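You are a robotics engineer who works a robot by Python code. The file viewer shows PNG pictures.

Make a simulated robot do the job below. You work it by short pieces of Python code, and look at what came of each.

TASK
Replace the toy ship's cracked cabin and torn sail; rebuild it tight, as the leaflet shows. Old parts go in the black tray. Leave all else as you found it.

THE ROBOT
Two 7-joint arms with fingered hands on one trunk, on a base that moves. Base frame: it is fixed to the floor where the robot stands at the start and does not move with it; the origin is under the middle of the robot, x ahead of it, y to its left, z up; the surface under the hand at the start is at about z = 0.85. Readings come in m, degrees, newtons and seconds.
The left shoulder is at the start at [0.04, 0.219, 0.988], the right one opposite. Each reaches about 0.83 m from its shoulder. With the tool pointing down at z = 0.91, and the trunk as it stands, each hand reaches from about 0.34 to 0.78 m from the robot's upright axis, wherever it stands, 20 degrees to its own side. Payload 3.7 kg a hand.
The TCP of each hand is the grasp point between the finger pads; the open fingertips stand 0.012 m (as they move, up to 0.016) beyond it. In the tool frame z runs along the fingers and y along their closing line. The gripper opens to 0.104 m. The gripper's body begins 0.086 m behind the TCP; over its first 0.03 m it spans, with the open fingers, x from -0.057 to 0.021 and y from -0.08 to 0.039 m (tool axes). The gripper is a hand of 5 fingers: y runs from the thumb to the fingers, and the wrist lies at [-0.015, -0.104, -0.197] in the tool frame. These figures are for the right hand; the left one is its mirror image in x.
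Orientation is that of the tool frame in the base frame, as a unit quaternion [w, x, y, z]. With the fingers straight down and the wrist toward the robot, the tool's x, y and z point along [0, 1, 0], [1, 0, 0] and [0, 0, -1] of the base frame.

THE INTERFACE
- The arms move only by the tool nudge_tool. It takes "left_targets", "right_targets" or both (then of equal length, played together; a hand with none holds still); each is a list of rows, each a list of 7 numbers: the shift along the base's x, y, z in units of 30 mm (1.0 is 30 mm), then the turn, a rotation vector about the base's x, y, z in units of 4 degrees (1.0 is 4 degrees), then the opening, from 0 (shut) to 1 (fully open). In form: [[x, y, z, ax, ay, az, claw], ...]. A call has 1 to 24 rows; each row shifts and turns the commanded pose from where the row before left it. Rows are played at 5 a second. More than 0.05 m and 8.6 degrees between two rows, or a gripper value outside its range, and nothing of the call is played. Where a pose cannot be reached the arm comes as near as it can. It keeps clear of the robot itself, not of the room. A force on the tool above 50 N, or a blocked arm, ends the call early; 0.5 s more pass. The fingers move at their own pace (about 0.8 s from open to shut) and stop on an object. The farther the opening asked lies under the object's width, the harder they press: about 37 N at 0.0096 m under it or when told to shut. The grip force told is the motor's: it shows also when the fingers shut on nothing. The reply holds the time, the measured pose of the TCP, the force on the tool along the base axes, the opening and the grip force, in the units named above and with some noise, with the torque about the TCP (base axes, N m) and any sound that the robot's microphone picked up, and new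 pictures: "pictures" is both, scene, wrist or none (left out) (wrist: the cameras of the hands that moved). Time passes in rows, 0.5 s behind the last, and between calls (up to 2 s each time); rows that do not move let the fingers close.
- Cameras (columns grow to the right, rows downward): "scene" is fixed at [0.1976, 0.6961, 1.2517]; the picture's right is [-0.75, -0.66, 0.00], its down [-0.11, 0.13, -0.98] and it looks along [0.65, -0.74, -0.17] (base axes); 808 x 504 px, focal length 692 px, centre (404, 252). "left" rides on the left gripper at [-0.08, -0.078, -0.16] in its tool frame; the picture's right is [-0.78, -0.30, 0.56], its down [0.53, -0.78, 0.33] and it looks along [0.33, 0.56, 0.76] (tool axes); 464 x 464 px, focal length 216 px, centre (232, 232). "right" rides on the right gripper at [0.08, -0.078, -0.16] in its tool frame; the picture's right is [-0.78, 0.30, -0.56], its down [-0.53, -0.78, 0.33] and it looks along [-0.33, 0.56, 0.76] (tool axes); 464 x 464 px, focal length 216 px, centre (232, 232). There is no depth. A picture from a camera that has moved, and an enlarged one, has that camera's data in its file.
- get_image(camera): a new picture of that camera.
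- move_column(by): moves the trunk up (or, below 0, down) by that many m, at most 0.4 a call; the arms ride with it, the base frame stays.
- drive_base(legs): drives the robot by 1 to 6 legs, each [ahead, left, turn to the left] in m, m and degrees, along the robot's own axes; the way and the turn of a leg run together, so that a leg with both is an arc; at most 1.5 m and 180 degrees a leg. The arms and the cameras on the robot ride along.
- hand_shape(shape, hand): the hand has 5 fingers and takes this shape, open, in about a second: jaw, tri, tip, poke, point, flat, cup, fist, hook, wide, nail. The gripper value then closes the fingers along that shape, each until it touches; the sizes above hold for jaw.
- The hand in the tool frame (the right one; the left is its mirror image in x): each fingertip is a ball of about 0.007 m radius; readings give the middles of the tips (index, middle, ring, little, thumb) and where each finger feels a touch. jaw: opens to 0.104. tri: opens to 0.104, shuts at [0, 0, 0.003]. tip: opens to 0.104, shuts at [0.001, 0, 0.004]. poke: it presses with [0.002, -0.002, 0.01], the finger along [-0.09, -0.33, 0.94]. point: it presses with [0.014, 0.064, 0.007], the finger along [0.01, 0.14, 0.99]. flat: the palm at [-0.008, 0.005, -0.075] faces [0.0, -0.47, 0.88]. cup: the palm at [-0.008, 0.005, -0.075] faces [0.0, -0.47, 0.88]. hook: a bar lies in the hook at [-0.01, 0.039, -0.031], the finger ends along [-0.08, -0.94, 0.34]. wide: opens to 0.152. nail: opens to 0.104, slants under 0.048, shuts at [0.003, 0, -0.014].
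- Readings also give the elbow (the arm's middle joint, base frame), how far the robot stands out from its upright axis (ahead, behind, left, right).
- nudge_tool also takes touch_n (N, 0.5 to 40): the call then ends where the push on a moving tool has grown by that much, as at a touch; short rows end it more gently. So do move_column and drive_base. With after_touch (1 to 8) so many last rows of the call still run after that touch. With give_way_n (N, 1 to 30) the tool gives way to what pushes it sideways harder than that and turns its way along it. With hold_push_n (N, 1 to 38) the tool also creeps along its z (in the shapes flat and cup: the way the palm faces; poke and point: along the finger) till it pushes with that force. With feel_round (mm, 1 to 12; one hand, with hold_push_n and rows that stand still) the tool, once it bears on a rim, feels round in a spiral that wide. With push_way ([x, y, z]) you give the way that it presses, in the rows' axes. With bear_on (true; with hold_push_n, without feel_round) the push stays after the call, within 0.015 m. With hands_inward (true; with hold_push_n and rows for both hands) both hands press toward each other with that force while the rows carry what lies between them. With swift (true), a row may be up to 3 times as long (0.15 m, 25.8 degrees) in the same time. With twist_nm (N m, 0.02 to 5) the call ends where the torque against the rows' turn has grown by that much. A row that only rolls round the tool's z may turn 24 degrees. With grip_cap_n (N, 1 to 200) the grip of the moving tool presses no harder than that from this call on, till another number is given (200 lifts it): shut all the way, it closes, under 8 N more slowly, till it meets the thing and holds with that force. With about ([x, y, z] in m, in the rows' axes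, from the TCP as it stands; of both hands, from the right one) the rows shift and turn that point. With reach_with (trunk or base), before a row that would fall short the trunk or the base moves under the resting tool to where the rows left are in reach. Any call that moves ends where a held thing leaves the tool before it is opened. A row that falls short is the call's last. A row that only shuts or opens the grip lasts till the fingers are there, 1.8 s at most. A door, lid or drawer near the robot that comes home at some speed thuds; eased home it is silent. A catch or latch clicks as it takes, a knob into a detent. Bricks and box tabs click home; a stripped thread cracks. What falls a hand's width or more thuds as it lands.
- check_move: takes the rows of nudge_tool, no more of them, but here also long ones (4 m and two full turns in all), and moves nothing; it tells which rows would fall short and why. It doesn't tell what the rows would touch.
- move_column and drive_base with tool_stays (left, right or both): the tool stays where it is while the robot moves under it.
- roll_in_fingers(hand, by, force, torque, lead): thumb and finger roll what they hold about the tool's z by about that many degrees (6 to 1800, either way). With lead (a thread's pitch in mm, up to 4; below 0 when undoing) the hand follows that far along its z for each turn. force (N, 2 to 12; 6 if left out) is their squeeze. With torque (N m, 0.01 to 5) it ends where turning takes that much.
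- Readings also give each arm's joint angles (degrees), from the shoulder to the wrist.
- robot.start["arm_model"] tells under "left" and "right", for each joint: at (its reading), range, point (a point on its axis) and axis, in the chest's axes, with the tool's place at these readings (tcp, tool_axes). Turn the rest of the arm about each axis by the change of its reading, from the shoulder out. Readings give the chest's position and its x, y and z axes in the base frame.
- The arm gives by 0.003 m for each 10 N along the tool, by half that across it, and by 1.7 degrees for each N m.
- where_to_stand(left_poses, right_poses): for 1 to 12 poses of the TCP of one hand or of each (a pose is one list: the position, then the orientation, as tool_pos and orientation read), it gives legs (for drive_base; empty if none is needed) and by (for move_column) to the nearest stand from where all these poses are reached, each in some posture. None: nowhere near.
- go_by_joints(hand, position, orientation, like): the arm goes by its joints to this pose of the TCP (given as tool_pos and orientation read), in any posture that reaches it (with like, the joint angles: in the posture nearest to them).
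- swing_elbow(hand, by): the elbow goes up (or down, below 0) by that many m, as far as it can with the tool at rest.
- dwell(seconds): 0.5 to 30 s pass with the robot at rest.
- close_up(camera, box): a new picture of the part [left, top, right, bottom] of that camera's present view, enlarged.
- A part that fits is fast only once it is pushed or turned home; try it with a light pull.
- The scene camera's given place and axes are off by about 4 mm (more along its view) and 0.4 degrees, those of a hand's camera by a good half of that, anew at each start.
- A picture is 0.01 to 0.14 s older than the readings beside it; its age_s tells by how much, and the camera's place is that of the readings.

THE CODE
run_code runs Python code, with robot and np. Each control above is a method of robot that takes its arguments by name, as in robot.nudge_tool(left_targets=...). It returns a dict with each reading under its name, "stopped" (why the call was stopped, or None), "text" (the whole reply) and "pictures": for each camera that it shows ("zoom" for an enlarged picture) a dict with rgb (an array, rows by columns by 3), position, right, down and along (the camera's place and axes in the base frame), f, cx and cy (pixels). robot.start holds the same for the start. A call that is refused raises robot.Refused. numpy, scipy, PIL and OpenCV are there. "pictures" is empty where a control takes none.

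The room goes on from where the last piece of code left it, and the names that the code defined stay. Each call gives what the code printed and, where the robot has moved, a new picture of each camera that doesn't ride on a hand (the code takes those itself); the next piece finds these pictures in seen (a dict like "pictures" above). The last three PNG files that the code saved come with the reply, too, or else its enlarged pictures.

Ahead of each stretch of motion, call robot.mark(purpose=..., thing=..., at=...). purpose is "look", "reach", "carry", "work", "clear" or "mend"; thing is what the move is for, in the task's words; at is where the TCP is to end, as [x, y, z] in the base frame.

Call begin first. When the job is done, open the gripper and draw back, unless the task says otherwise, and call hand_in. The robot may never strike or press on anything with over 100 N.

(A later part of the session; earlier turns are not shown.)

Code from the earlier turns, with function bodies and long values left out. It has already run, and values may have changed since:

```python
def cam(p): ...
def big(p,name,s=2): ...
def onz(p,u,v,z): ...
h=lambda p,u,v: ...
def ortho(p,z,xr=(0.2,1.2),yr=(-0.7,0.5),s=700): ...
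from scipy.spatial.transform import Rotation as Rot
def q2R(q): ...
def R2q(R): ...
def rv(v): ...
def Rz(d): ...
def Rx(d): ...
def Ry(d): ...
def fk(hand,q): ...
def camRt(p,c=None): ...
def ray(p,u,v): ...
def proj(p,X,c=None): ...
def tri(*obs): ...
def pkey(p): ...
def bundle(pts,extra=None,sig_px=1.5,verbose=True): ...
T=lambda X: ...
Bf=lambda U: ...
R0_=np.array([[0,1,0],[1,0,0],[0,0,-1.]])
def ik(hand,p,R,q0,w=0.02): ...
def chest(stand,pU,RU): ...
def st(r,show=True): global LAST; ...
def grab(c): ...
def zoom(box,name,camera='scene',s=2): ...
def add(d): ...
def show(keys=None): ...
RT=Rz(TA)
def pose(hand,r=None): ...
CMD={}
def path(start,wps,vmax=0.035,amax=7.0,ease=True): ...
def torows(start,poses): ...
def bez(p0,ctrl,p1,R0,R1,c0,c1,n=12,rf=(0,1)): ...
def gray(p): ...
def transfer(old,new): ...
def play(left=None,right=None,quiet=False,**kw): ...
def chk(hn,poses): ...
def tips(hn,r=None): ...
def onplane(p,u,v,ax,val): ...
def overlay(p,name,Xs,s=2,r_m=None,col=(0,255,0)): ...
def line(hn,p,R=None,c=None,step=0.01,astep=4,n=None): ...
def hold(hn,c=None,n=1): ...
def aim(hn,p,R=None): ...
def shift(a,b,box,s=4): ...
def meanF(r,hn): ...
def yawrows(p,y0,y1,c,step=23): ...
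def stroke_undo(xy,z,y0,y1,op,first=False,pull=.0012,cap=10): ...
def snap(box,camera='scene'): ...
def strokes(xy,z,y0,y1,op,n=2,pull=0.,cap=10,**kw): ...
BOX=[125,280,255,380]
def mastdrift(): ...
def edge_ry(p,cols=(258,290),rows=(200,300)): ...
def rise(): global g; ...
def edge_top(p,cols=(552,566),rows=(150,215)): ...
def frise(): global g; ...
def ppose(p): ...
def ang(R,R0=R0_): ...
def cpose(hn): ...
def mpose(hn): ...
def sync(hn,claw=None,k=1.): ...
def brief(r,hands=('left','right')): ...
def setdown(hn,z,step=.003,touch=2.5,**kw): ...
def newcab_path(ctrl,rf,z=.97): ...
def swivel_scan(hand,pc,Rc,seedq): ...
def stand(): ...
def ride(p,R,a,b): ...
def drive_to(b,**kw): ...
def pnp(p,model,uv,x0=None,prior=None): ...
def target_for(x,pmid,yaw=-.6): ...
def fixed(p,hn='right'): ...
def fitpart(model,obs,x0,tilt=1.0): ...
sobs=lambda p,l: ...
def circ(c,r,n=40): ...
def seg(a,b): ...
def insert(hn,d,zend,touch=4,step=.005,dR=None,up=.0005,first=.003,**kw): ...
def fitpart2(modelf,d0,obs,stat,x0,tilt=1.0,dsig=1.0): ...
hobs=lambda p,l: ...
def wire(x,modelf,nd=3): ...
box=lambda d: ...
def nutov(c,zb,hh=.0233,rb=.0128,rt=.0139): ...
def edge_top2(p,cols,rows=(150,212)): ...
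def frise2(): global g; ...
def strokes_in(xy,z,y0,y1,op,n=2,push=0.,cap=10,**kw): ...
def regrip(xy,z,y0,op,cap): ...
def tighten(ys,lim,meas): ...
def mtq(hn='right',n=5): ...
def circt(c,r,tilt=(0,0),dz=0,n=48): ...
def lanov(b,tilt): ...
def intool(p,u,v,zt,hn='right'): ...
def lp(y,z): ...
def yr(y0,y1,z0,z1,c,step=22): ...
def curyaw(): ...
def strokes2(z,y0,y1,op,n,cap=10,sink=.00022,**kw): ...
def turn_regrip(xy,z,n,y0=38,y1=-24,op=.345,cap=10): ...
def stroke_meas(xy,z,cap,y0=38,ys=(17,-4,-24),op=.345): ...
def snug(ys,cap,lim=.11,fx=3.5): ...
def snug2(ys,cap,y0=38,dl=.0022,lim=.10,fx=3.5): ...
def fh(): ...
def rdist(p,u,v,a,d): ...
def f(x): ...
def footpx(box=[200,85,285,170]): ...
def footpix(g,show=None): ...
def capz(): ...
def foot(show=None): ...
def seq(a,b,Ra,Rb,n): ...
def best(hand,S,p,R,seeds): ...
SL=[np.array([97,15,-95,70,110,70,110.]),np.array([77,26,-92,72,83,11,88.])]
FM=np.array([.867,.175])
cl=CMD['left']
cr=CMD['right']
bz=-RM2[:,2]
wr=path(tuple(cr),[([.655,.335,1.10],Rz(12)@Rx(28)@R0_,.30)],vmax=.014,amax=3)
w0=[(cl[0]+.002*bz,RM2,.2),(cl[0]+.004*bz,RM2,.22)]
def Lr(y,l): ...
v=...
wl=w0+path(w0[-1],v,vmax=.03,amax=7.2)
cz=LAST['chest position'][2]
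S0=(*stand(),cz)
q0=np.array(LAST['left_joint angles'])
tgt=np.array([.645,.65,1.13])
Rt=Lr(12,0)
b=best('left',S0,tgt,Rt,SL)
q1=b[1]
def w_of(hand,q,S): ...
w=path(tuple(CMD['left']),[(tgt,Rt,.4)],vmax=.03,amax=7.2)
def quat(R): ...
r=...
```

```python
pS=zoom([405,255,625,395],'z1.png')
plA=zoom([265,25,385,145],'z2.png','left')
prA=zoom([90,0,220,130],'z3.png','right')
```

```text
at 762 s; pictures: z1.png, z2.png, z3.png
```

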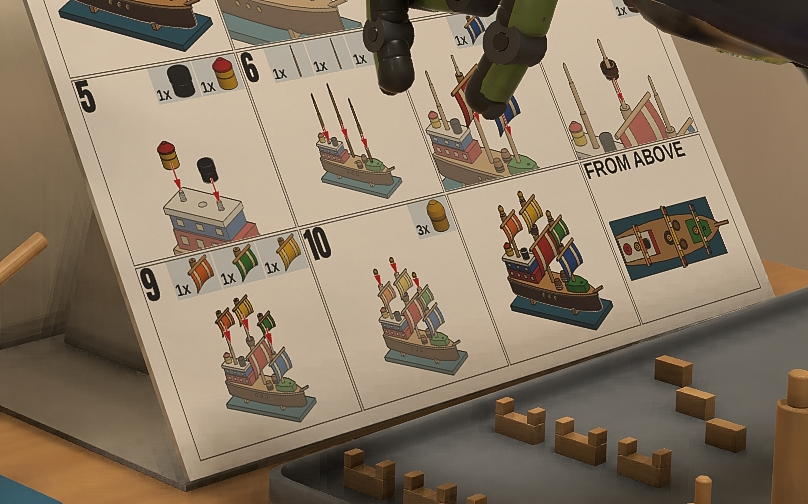

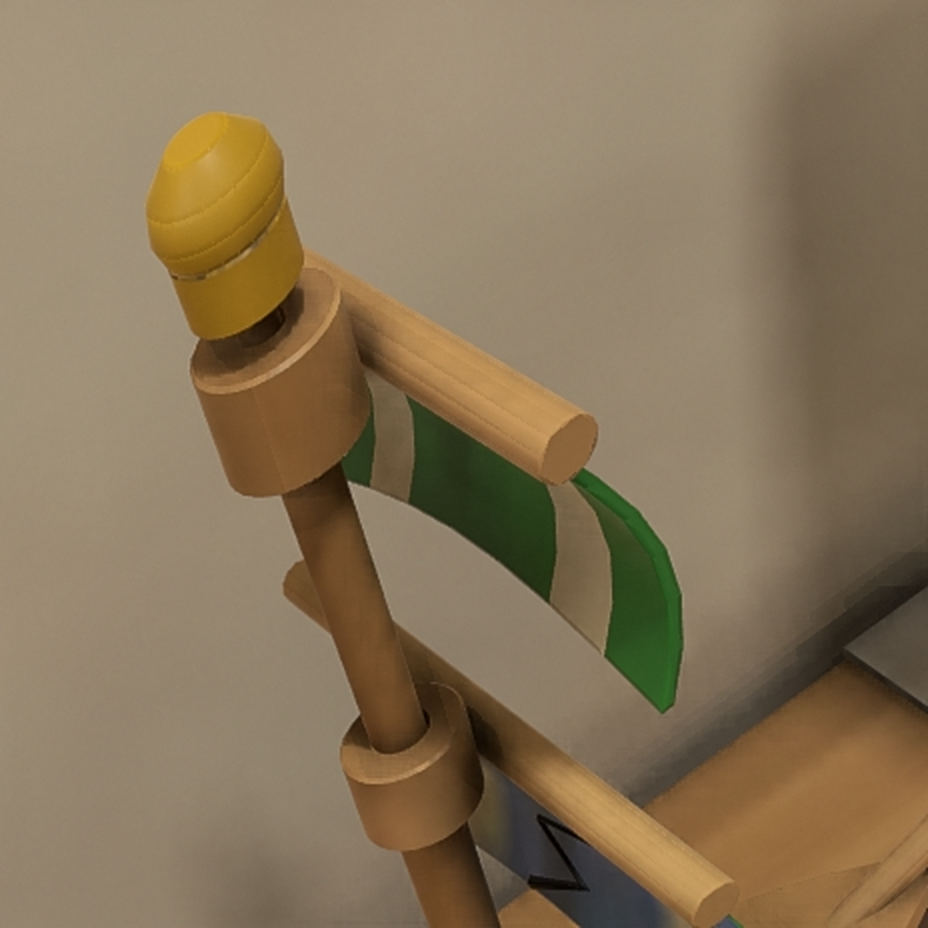

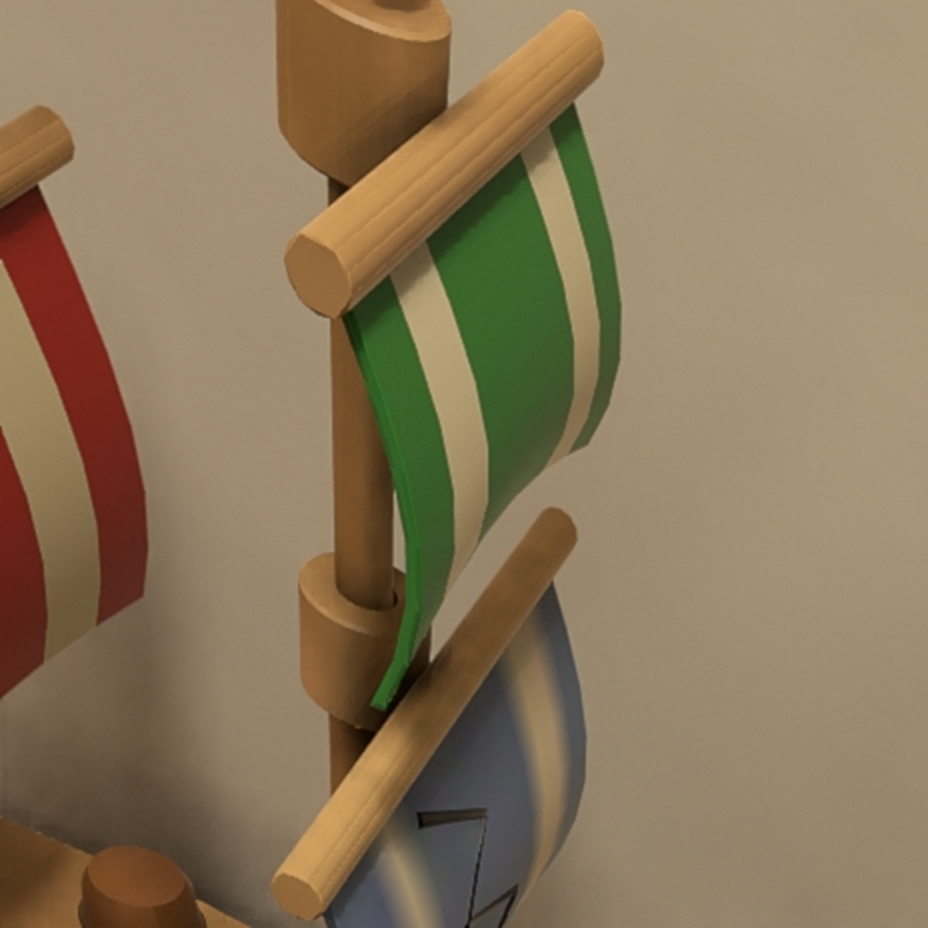

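```python
psA=zoom([300,240,420,360],'z1.png')
for nm,a,b in [('green near',(569,449),(318,277)),('blue near',(717,903),(298,897)),('blue far',(297,577),(559,527)),('blue collar top',(400,733),(364,594))]:
    X,e=tri(h(plA,*a),h(prA,*b));print(nm,T(X).round(4),e)
print('green far',T(onz(*h(prA,583,42),1.1215)).round(4))
for z in (1.129,1.131): print('green collar top',T(onz(*h(plA,266,330),z)).round(4))
for z in (1.157,1.1585): print('cap top',T(onz(*h(plA,196,141),z)).round(4))
```

```text
green near [0.8293 0.1588 1.1184] [0.1, 0.1]
blue near [0.814  0.1581 1.041 ] [0.0, 0.0]
blue far [0.9428 0.1633 1.0398] [0.1, 0.1]
blue collar top [0.8771 0.1744 1.0515] [0.0, 0.0]
green far [0.9183 0.1583 1.1215]
green collar top [0.8771 0.1733 1.129 ]
green collar top [0.874  0.1743 1.131 ]
cap top [0.8756 0.1742 1.157 ]
cap top [0.8728 0.175  1.1585]
at 762 s; pictures: z1.png
```

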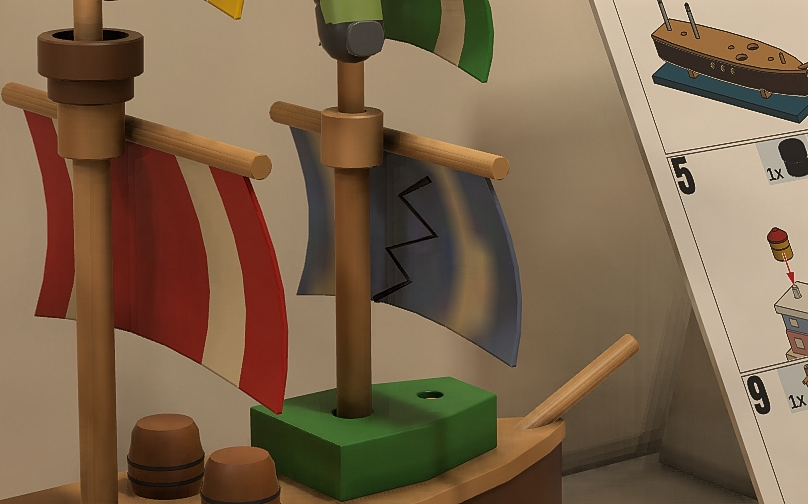

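```python
for nm,a,b,c in [('blue near',(717,903),(298,897),(500,168)),('blue far',(297,577),(559,527),(276,112)),('blue collar top',(400,733),(364,594),(351,111))]:
    X,e=tri(h(plA,*a),h(prA,*b),(psA,*c));print(nm,T(X).round(4),e)
psB=zoom(BOX,'z1.png');plB=zoom([190,170,280,260],'z2.png','left');prB=zoom([0,30,130,160],'z3.png','right')
```

```text
blue near [0.8118 0.1578 1.0437] [1.3, 1.0, 1.0]
blue far [0.9381 0.1626 1.0431] [1.8, 1.1, 1.1]
blue collar top [0.8736 0.1738 1.0547] [1.6, 1.3, 1.2]
at 762 s; pictures: z1.png, z2.png, z3.png
```

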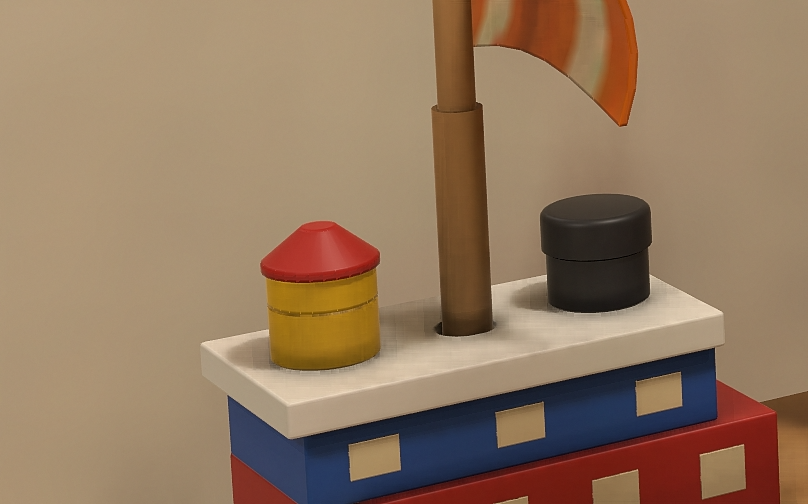

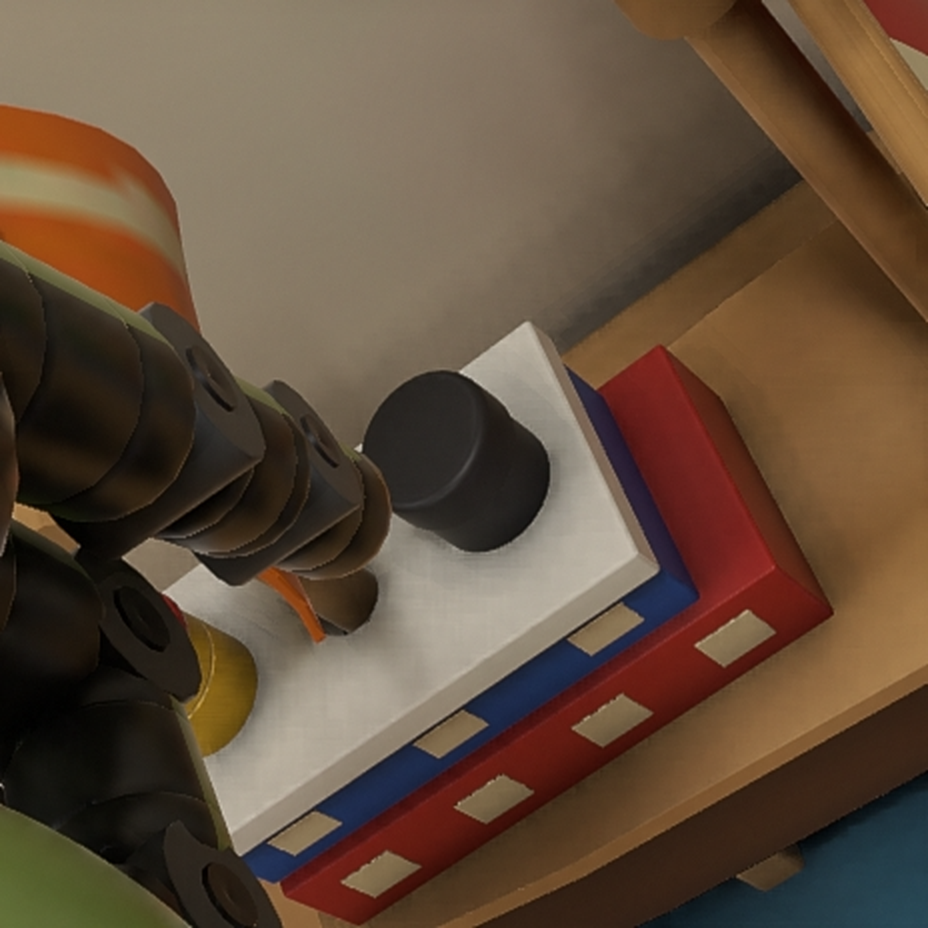

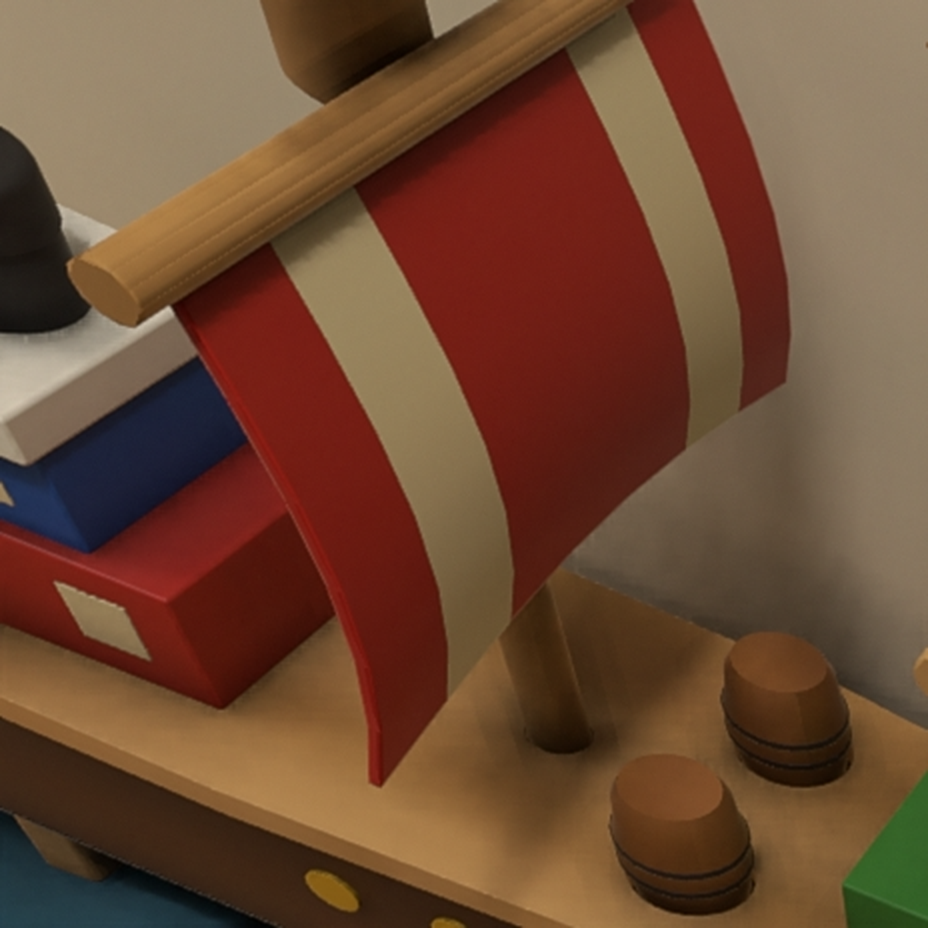

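```python
FM=np.array([.8728,.1742]);R28=Rx(28)@R0_
cr=CMD['right'];print(np.degrees(Rot.from_matrix(cr[1]@R0_.T).as_rotvec()))
GC=np.array([FM[0],FM[1],1.146])-R28@np.array([0,-.0013,.0035])
PRE=GC-.032*R28[:,2]
w=path(tuple(cr),[([.74,.06,1.15],Rx(22)@R0_,.32),([.83,.125,1.195],R28,.32),(PRE+[-.004,-.004,.01],R28,.32),(PRE,R28,.32)],vmax=.032)
if chk('right',w):
    robot.mark(purpose='reach',thing='fore mast cap',at=[float(x) for x in Bf(GC)])
    r=play(None,w+[w[-1]])
    pr=zoom([150,205,290,345],'z3.png','right');pl=zoom([250,0,390,140],'z2.png','left')
```

```text
[14.6248  0.0829 -6.0152]
right 12 rows: every row is in reach
t=765.2 stopped=None
 right p=[0.8739 0.1604 1.1783] F=[-0.5 -0.6  0.4] M=[0.02 0.01 0.  ] gap=0.0336 grip=0.2 q=[ 102    2  -77   47 -102   64 -123] dcmd=[-0.2  2.8  1. ] mm, [ 0.1  0.1 -0.1] deg
at 765 s; pictures: scene, z3.png, z2.png
```

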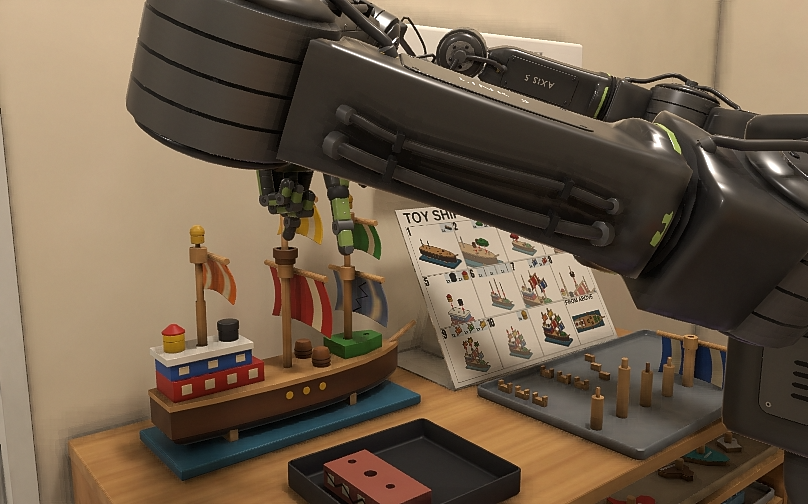

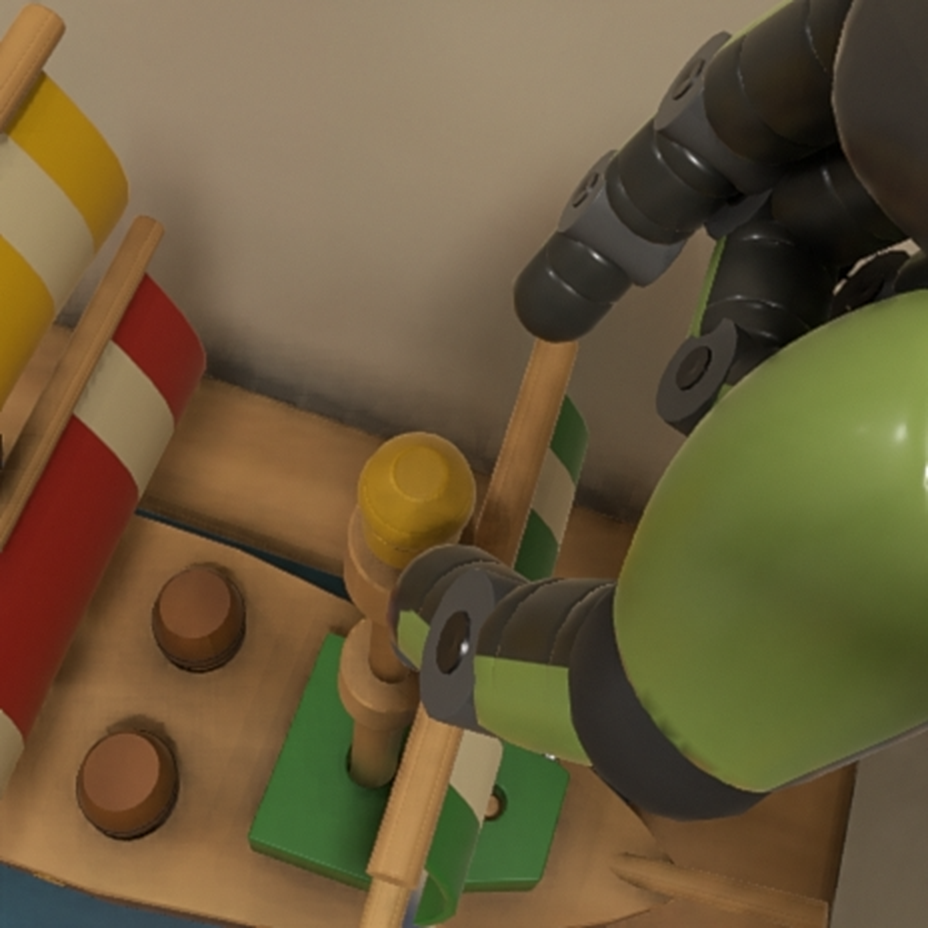

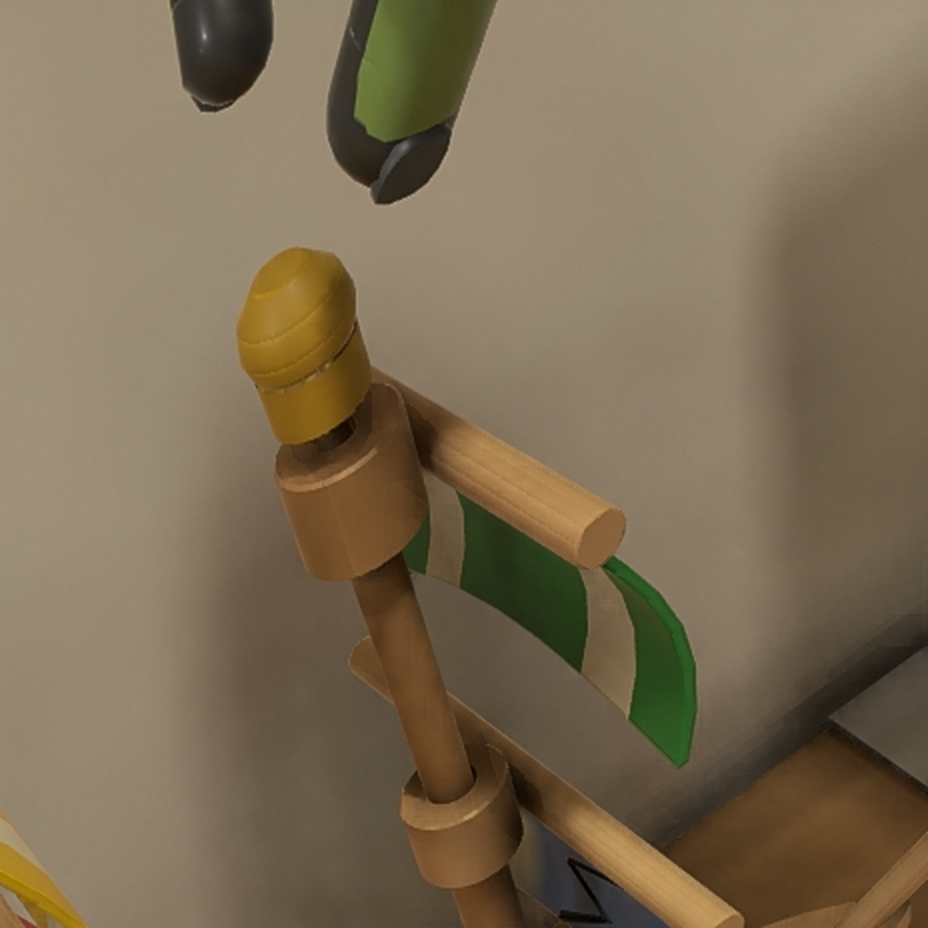

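```python
X,e=tri(h(pr,421,473),h(pl,278,272));X=T(X);print('cap top',X.round(4),e)
for z in (1.157,1.1585,1.16): print(z,T(onz(*h(pr,421,473),z)).round(4),T(onz(*h(pl,278,272),z)).round(4))
print('mast foot',T(onz(*h(pr,371,764),.950)).round(4))
Xg,e=tri(h(pr,393,877),h(pl,602,537));print('green near',T(Xg).round(4),e)
print(mpose('right')[0],CMD['right'][0],cpose('right')[0],pose('right')[0])
```

```text
cap top [0.8729 0.173  1.1585] [0.3, 0.3]
1.157 [0.8734 0.1729 1.157 ] [0.8759 0.1723 1.157 ]
1.1585 [0.8728 0.1727 1.1585] [0.8731 0.1732 1.1585]
1.16 [0.8722 0.1726 1.16  ] [0.8703 0.174  1.16  ]
mast foot [0.8712 0.1752 0.95  ]
green near [0.8259 0.1582 1.1213] [0.0, 0.0]
[0.8739 0.1604 1.1783] [0.8741 0.1575 1.1773] [0.874  0.1604 1.1785] [0.8738 0.1604 1.1781]
at 765 s; pictures: none, as the robot has not moved
```

```python
sync('right',k=.8);CMD['right'][1]=R28
CAPC=np.array([.8728,.173,1.146]);GC=CAPC-R28@np.array([0,-.0013,.0035])
w=path(tuple(CMD['right']),[(GC-.012*R28[:,2],R28,.31),(GC,R28,.30)],vmax=.012)+[(GC,R28,.30),(GC,R28,0.)]
r=play(None,w,grip_cap_n=8);print(r['right_fingertips'][0],r['right_fingertips'][4])
CREF=zoom([170,195,310,335],'z3.png','right');pl0=zoom([250,0,390,140],'z1.png','left')
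F=RT.T@np.array(r['right_wrist_force'])
if r['stopped'] is None and np.linalg.norm(F)<4 and r['right_finger_gap']>.006:
    robot.mark(purpose='work',thing='fore mast cap',at=[float(x) for x in Bf(GC+[0,0,.03])])
    r=play(None,line('right',GC+[0,0,.007],step=.0035),touch_n=6)
    pl=zoom([250,0,390,140],'z2.png','left')
```

```text
t=767.8 stopped=None
 right p=[0.875  0.1727 1.1487] F=[-0.5  0.5 -0.3] M=[-0.02 -0.02 -0.01] gap=0.0127 grip=7.9 q=[ 100    2  -78   49 -104   62 -120] dcmd=[ 0.9  1.4 -0.4] mm, [ 0.1  0.  -0.2] deg
  > left_mean force: [-0.11, -0.03, 0.02]
  > right_mean force: [-0.04, 0.07, -0.21]
  > right_touch: [[-0.0003, 0.0059, 0.0031], -, -, -, [-0.001, -0.0105, 0.0026]]
[0.0009, 0.0097, 0.0036] [0.0005, -0.0145, 0.0022]
t=768.7 stopped=None
 right p=[0.8746 0.1717 1.1552] F=[-0.8  0.9 -1.7] M=[-0.04  0.03  0.04] gap=0.0108 grip=3.5 q=[ 100    1  -78   48 -103   62 -121] dcmd=[ 0.5  0.3 -0.9] mm, [ 0.1  0.1 -0.1] deg
  > right_touch: [[0.0001, 0.0065, 0.0026], -, -, -, [-0.001, -0.0101, 0.0019]]
at 769 s; pictures: scene, z3.png, z1.png, z2.png
```

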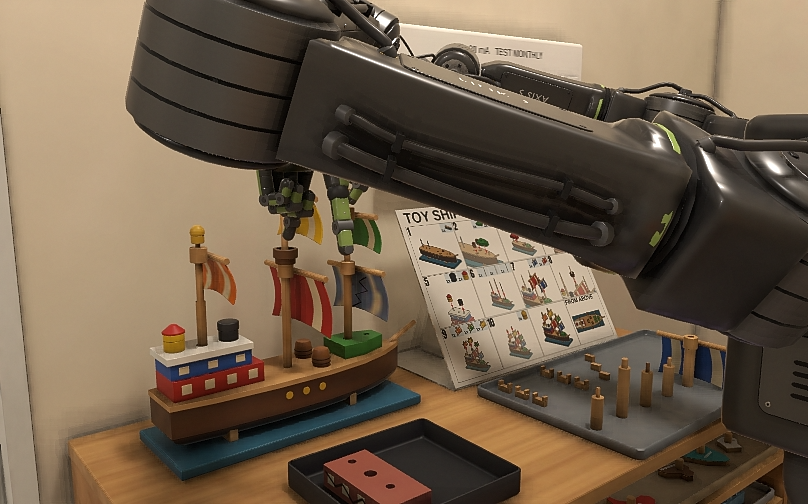

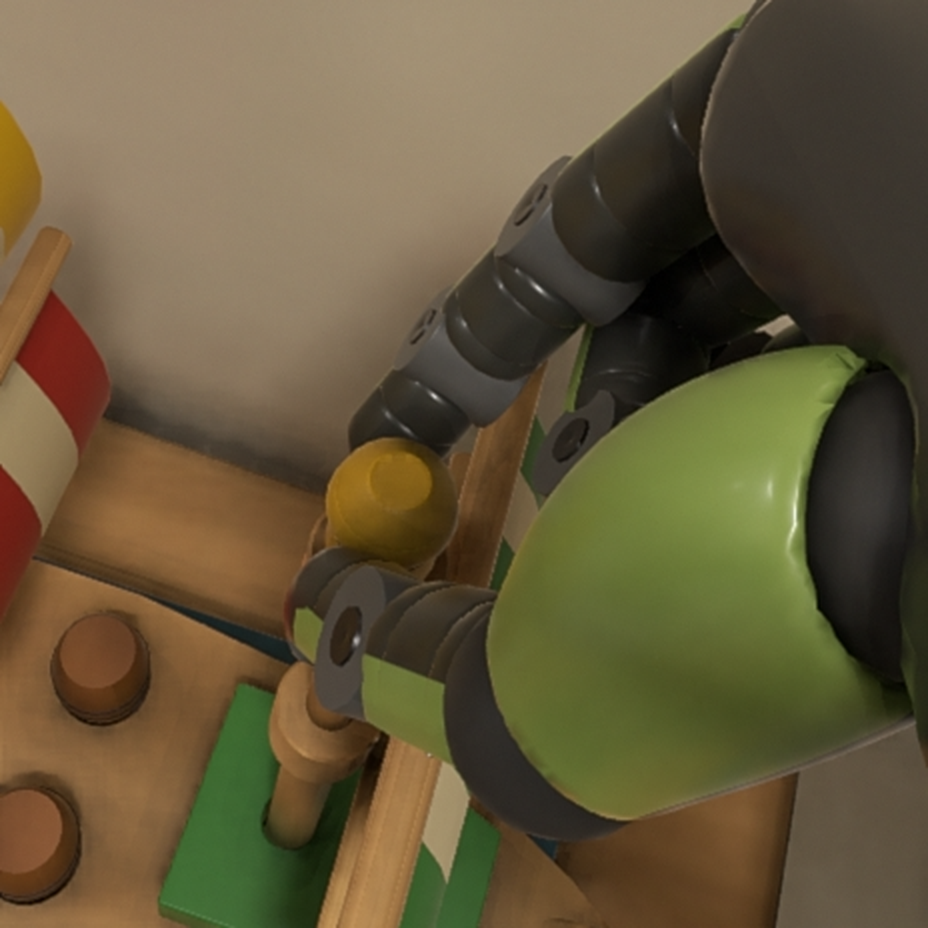

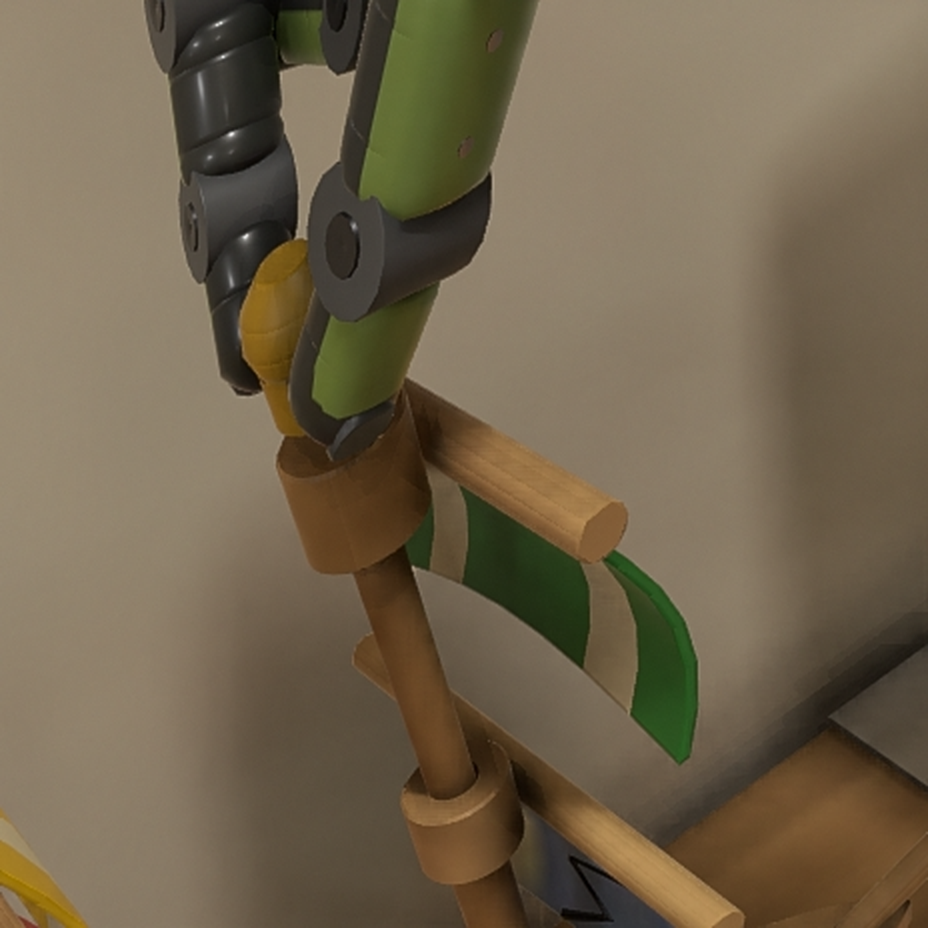

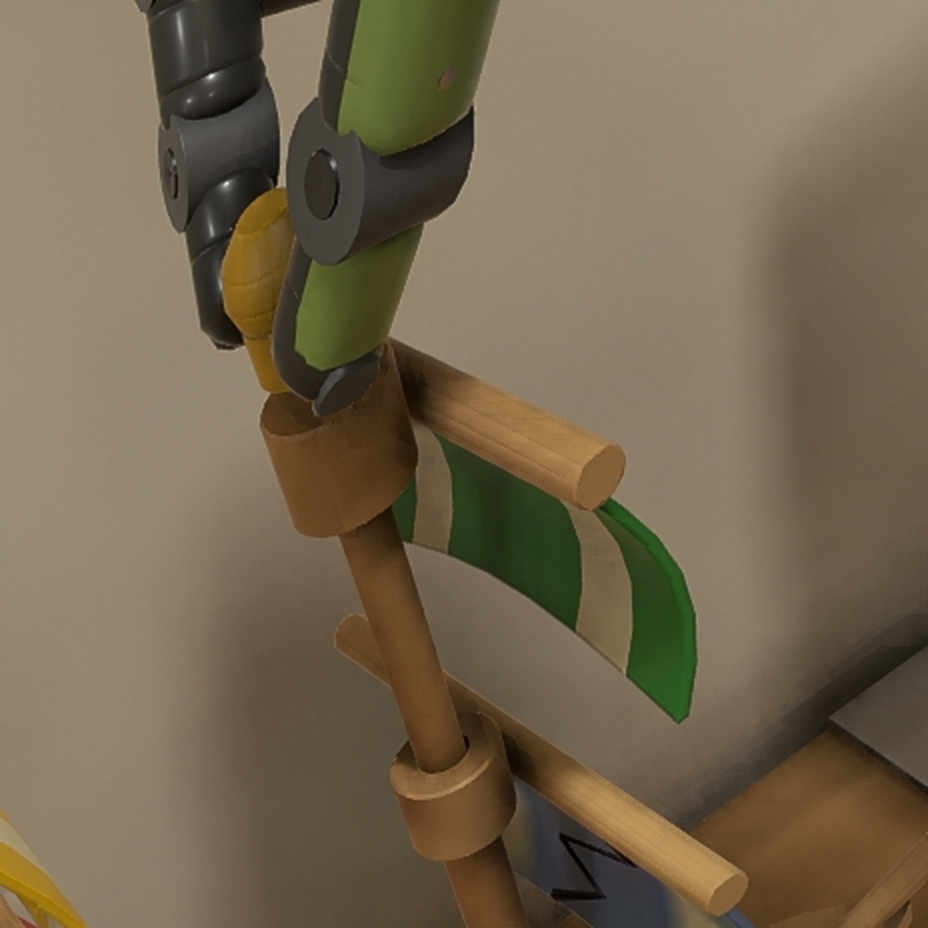

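```python
r=play(None,line('right',GC,step=.0035),quiet=True);brief(r,('right',))
print(r['left_fingertips'])
TIPL=np.array(r['left_fingertips'][0]);RH=Rz(5)@Ry(-45)@R0_
print(RH.round(2))
pl=zoom([250,0,390,140],'z2.png','left')
sync('left',k=.7);CMD['left'][1]=R0_
def tcpL(tip,R=RH): return np.array(tip)-R@TIPL
PREH=np.array([.838,.180,1.086])
wl=path(tuple(CMD['left']),[([.70,.27,1.09],Rz(3)@Ry(-25)@R0_,1.),(tcpL(PREH+[-.04,.004,.01]),RH,1.),(tcpL(PREH),RH,1.)],vmax=.025,amax=6)
chk('left',wl+[(tcpL([.8615,.178,1.06]),RH,1.)])
for p,R,c in wl: print((p+R@TIPL).round(3),(p+R@np.array([.058,.06,-.085])).round(3),(p+R@np.array([0,-.06,.002])).round(3))
```

```text
t=769.6 stopped=None
 right p=[0.8751 0.1706 1.1503] F=[0.4 0.2 1.6] M=[ 0.02  0.   -0.01] gap=0.0087 grip=4.1 q=[ 100    2  -78   48 -103   62 -120] dcmd=[ 1.  -0.7  1.2] mm, [ 0.1  0.1 -0.2] deg
  > right_touch: [[-0.0009, 0.0062, 0.0028], -, -, -, [-0.0012, -0.0096, 0.0031]]
[[-0.0008, 0.0584, 0.0021], [0.0092, -0.0026, -0.0472], [0.0257, -0.007, -0.0555], [0.0369, -0.0077, -0.0617], [-0.0005, -0.0597, 0.0022]]
[[-0.09  0.7   0.7 ]
 [ 1.    0.06  0.06]
 [ 0.    0.71 -0.71]]
left 14 rows: every row is in reach
[0.765 0.319 1.127] [0.762 0.377 1.214] [0.647 0.319 1.121]
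[0.763 0.308 1.124] [0.752 0.366 1.21 ] [0.646 0.307 1.107]
[0.761 0.297 1.12 ] [0.741 0.355 1.206] [0.646 0.295 1.093]
[0.758 0.286 1.117] [0.73  0.343 1.2  ] [0.646 0.282 1.08 ]
[0.755 0.275 1.114] [0.718 0.332 1.194] [0.646 0.27  1.066]
[0.761 0.259 1.111] [0.718 0.315 1.188] [0.656 0.254 1.055]
[0.77  0.242 1.107] [0.721 0.297 1.182] [0.669 0.236 1.045]
[0.779 0.224 1.104] [0.725 0.279 1.176] [0.683 0.218 1.035]
[0.787 0.207 1.101] [0.728 0.261 1.169] [0.696 0.201 1.025]
[0.796 0.189 1.097] [0.732 0.243 1.161] [0.71  0.183 1.015]
[0.813 0.183 1.092] [0.747 0.236 1.155] [0.729 0.176 1.009]
[0.83  0.181 1.088] [0.764 0.234 1.151] [0.746 0.174 1.004]
[0.838 0.18  1.086] [0.773 0.233 1.149] [0.754 0.173 1.002]
at 770 s; pictures: scene, z2.png
```

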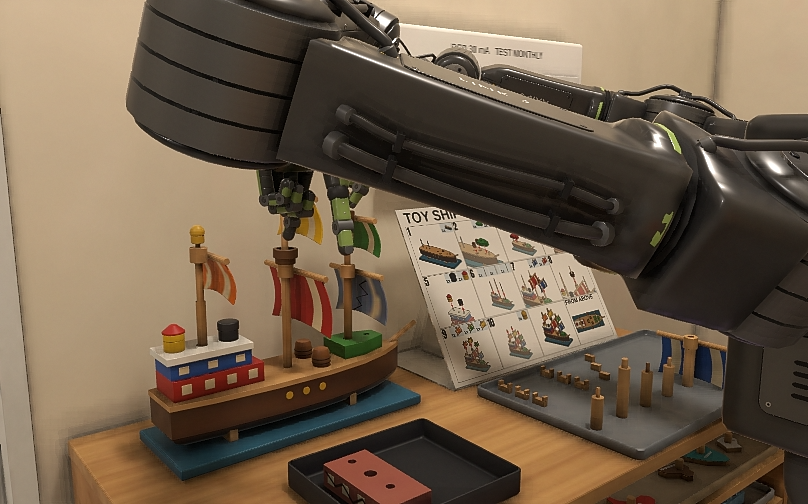

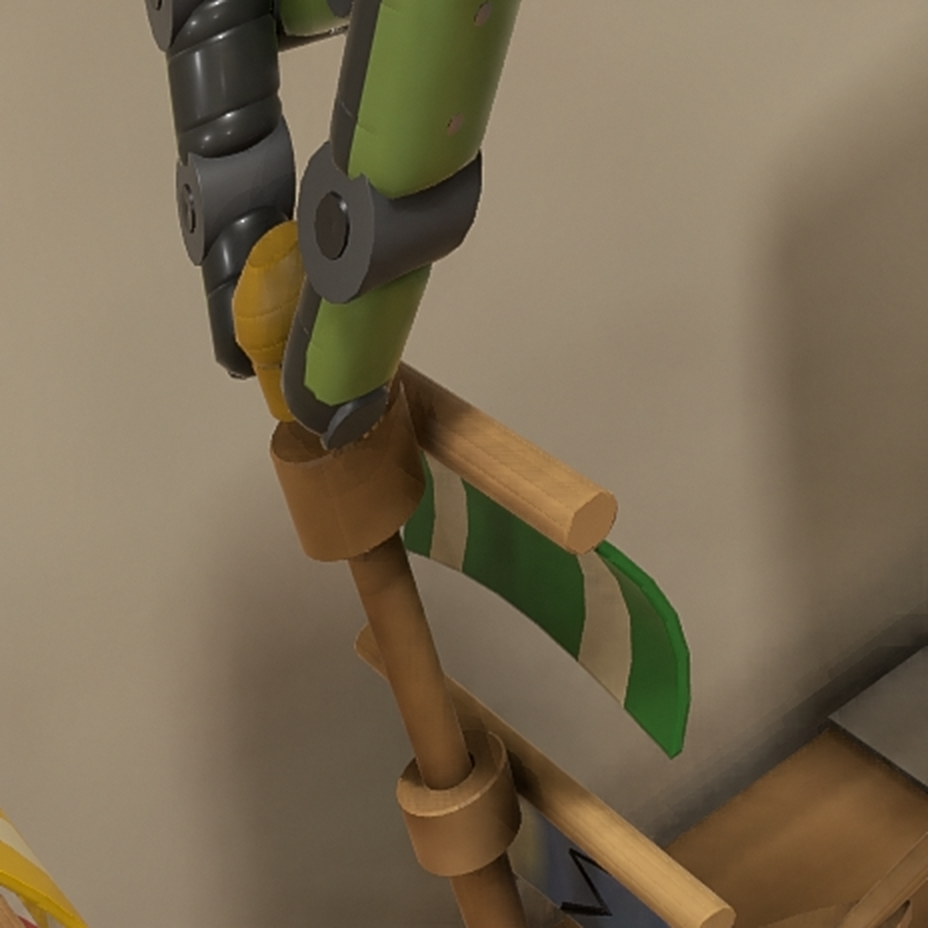

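```python
robot.mark(purpose='reach',thing='fore mast',at=[float(x) for x in Bf(tcpL([.8615,.178,1.061]))])
r=play(wl+[wl[-1]],None)
pl=zoom([170,90,350,270],'z2.png','left');pr=zoom([100,200,300,400],'z3.png','right');ps=zoom([290,200,410,320],'z1.png')
```

```text
t=772.8 stopped=None
 left p=[0.7954 0.1788 1.0456] F=[0.1 0.  0. ] M=[-0.01  0.01  0.  ] gap=0.1038 grip=0.0 q=[  99   31 -115  116    5  -85  111] dcmd=[ 0.   1.7 -0.6] mm, [ 0.1  0.3 -0.4] deg
  > right_touch: [[0.0004, 0.0057, 0.0034], -, -, -, [-0.0005, -0.0097, 0.0016]]
at 773 s; pictures: scene, z2.png, z3.png, z1.png
```

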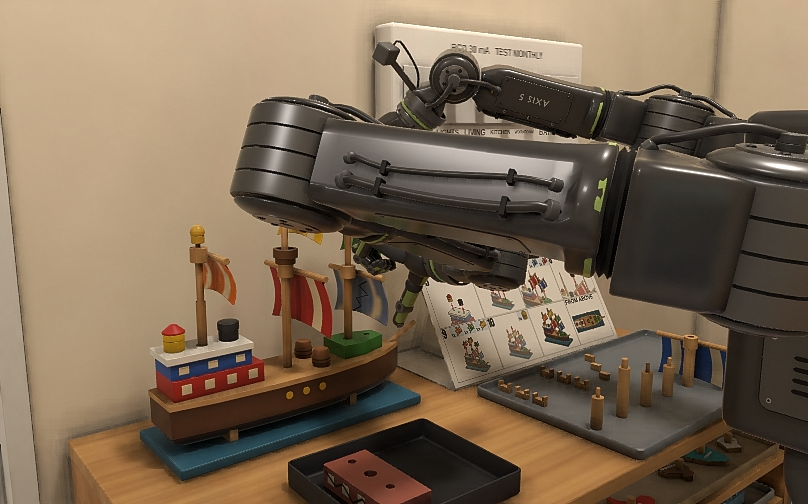

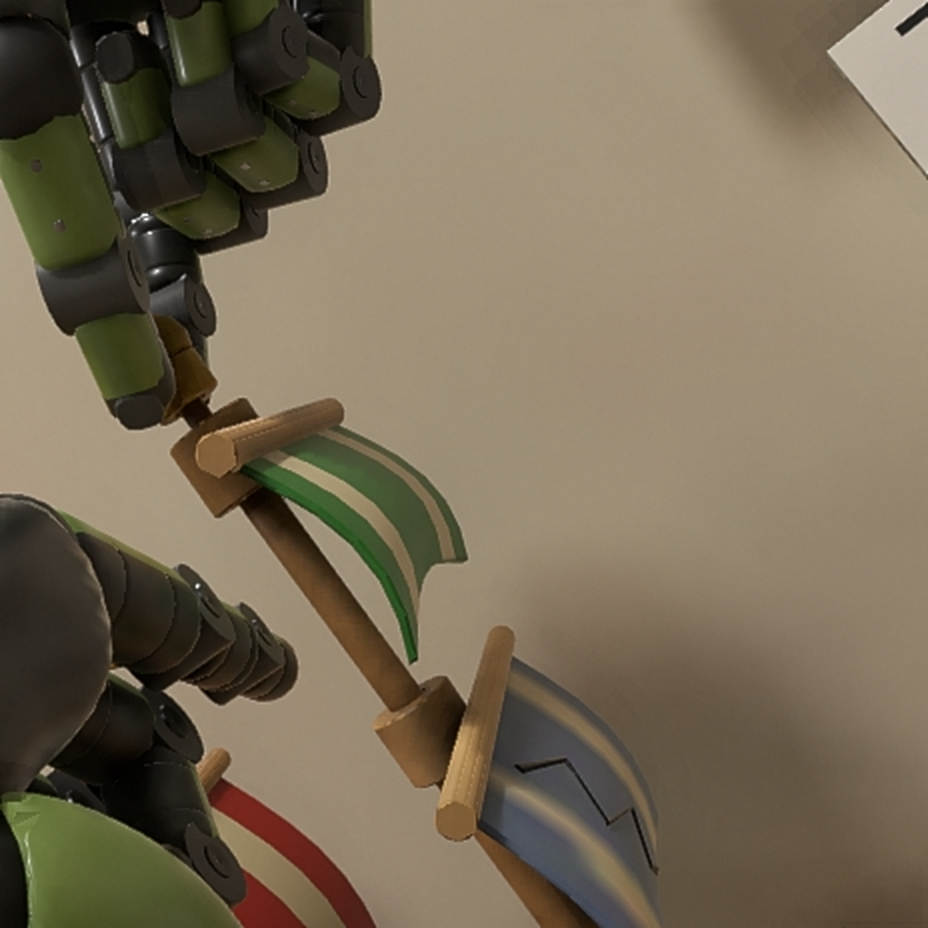

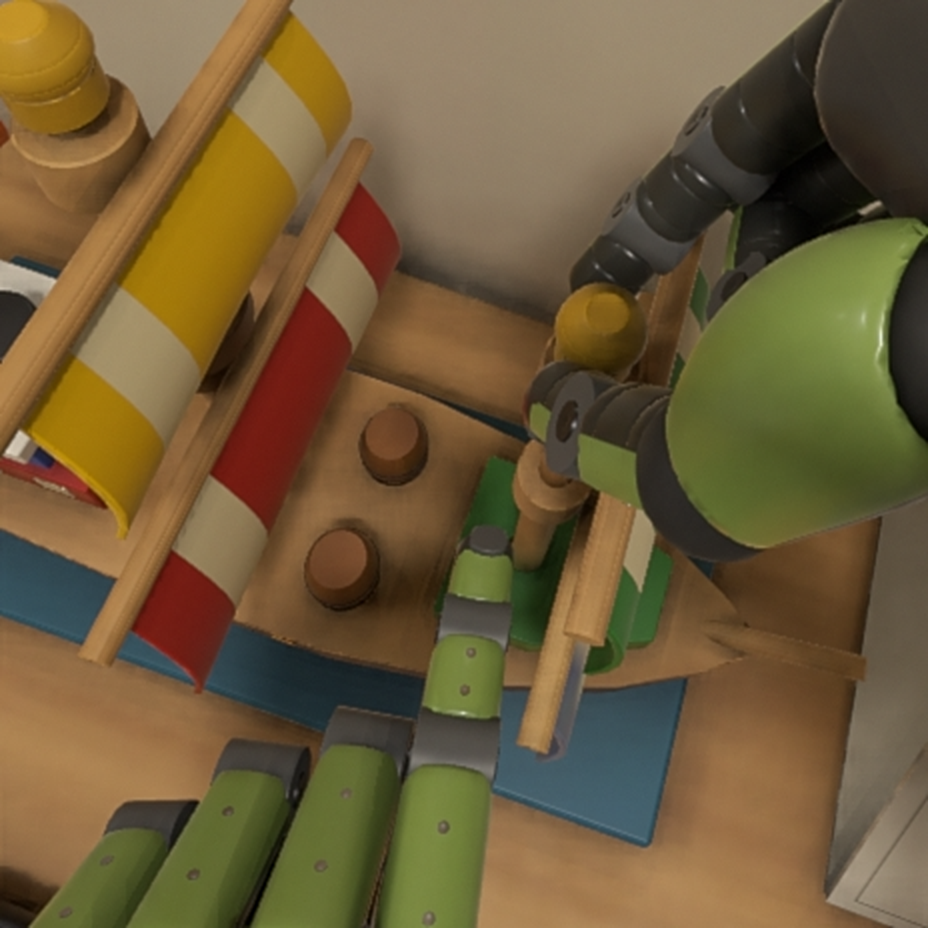

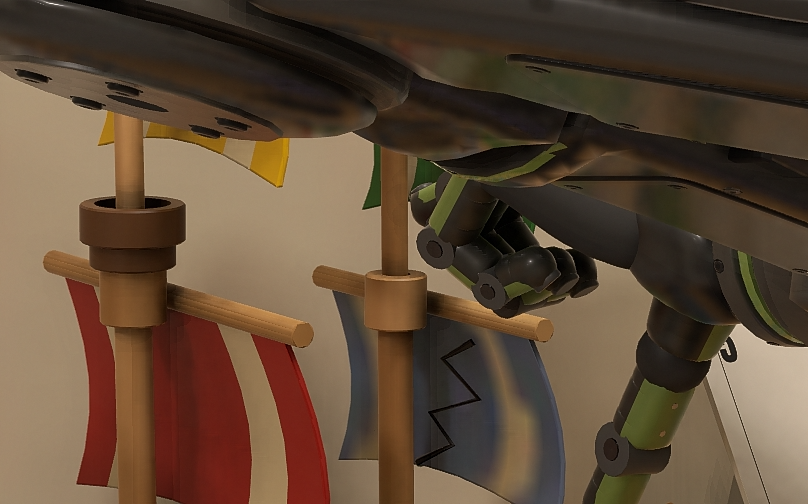

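```python
BC,e=tri((ps,395,274),h(pr,553,472),h(pl,412,703));BC=T(BC);print('blue collar top',BC.round(4),e)
pm,Rm=mpose('left');tipnow=pm+Rm@np.array(LAST['left_fingertips'][0]);print('tip',tipnow.round(4))
Xt,e=tri(h(pl,268,670),h(pr,488,556));print('tip seen',T(Xt).round(4),e)
for nm,a in [('mid',(375,712)),('ring',(268,745)),('little',(150,803))]: print(nm,T(onz(*h(pr,*a),1.09)).round(3))
print('red yard',T(onz(*h(pr,97,655),1.061)).round(3))
```

```text
blue collar top [0.8725 0.1727 1.0574] [0.3, 0.2, 0.1]
tip [0.8383 0.1814 1.0852]
tip seen [0.8413 0.1809 1.0857] [1.1, 1.1]
mid [0.805 0.191 1.09 ]
ring [0.794 0.208 1.09 ]
little [0.779 0.225 1.09 ]
red yard [0.798 0.258 1.061]
at 773 s; pictures: none, as the robot has not moved
```

```python
cl=CMD['left'];P1=cl[0]+[.0217,-.005,-.018]
wl=path(tuple(cl),[(cl[0]+[.014,-.0035,-.008],RH,1.),(P1,RH,1.)],vmax=.008)
GC2=GC+[0,-.0012,-.0005]
wr=[(GC,R28,.26)]*2+[(GC2,R28,.26)]*(len(wl)-2)
robot.mark(purpose='work',thing='fore mast',at=[float(x) for x in Bf(P1-[0,0,.006])])
r=play(wl,wr,quiet=True,touch_n=4);brief(r)
if r['stopped'] is None:
    r=setdown('left',P1[2]-.011,step=.0025,touch=3)
pl=zoom([190,110,330,250],'z2.png','left');pr=zoom([150,240,290,380],'z3.png','right');ps=zoom([290,200,410,320],'z1.png')
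```

```text
t=774.5 stopped=None
 left p=[0.8169 0.1721 1.03  ] F=[-0.3 -0.1  0.4] M=[-0.02 -0.    0.  ] gap=0.1037 grip=0.1 q=[  96   29 -115  111    3  -82  111] dcmd=[-0.1  0.   1.8] mm, [ 0.1  0.2 -0.4] deg
 right p=[0.8736 0.1701 1.1492] F=[-0.1  0.1 -0.2] M=[ 0.   -0.02 -0.03] gap=0.0263 grip=0.2 q=[ 100    2  -79   50 -104   62 -120] dcmd=[-0.5 -0.1  0.6] mm, [ 0.1  0.1 -0.1] deg
  > left_touch: [[-0.0031, 0.0651, 0.0067], -, -, -, -]
t=776.6 stopped=stopped in row 5 (left hand): the force on the tool changed by as much as was asked; the c
 left p=[0.8171 0.1723 1.0196] F=[-0.7  0.3  2.2] M=[ 0.03 -0.12  0.03] gap=0.1039 grip=0.0 q=[  95   29 -116  110    1  -83  113] dcmd=[0.1 0.2 2.4] mm, [ 0.2 -0.4 -0.3] deg
  > left_touch: [[-0.001, 0.0575, 0.007], -, -, -, -]
at 777 s; pictures: scene, z2.png, z3.png, z1.png
```

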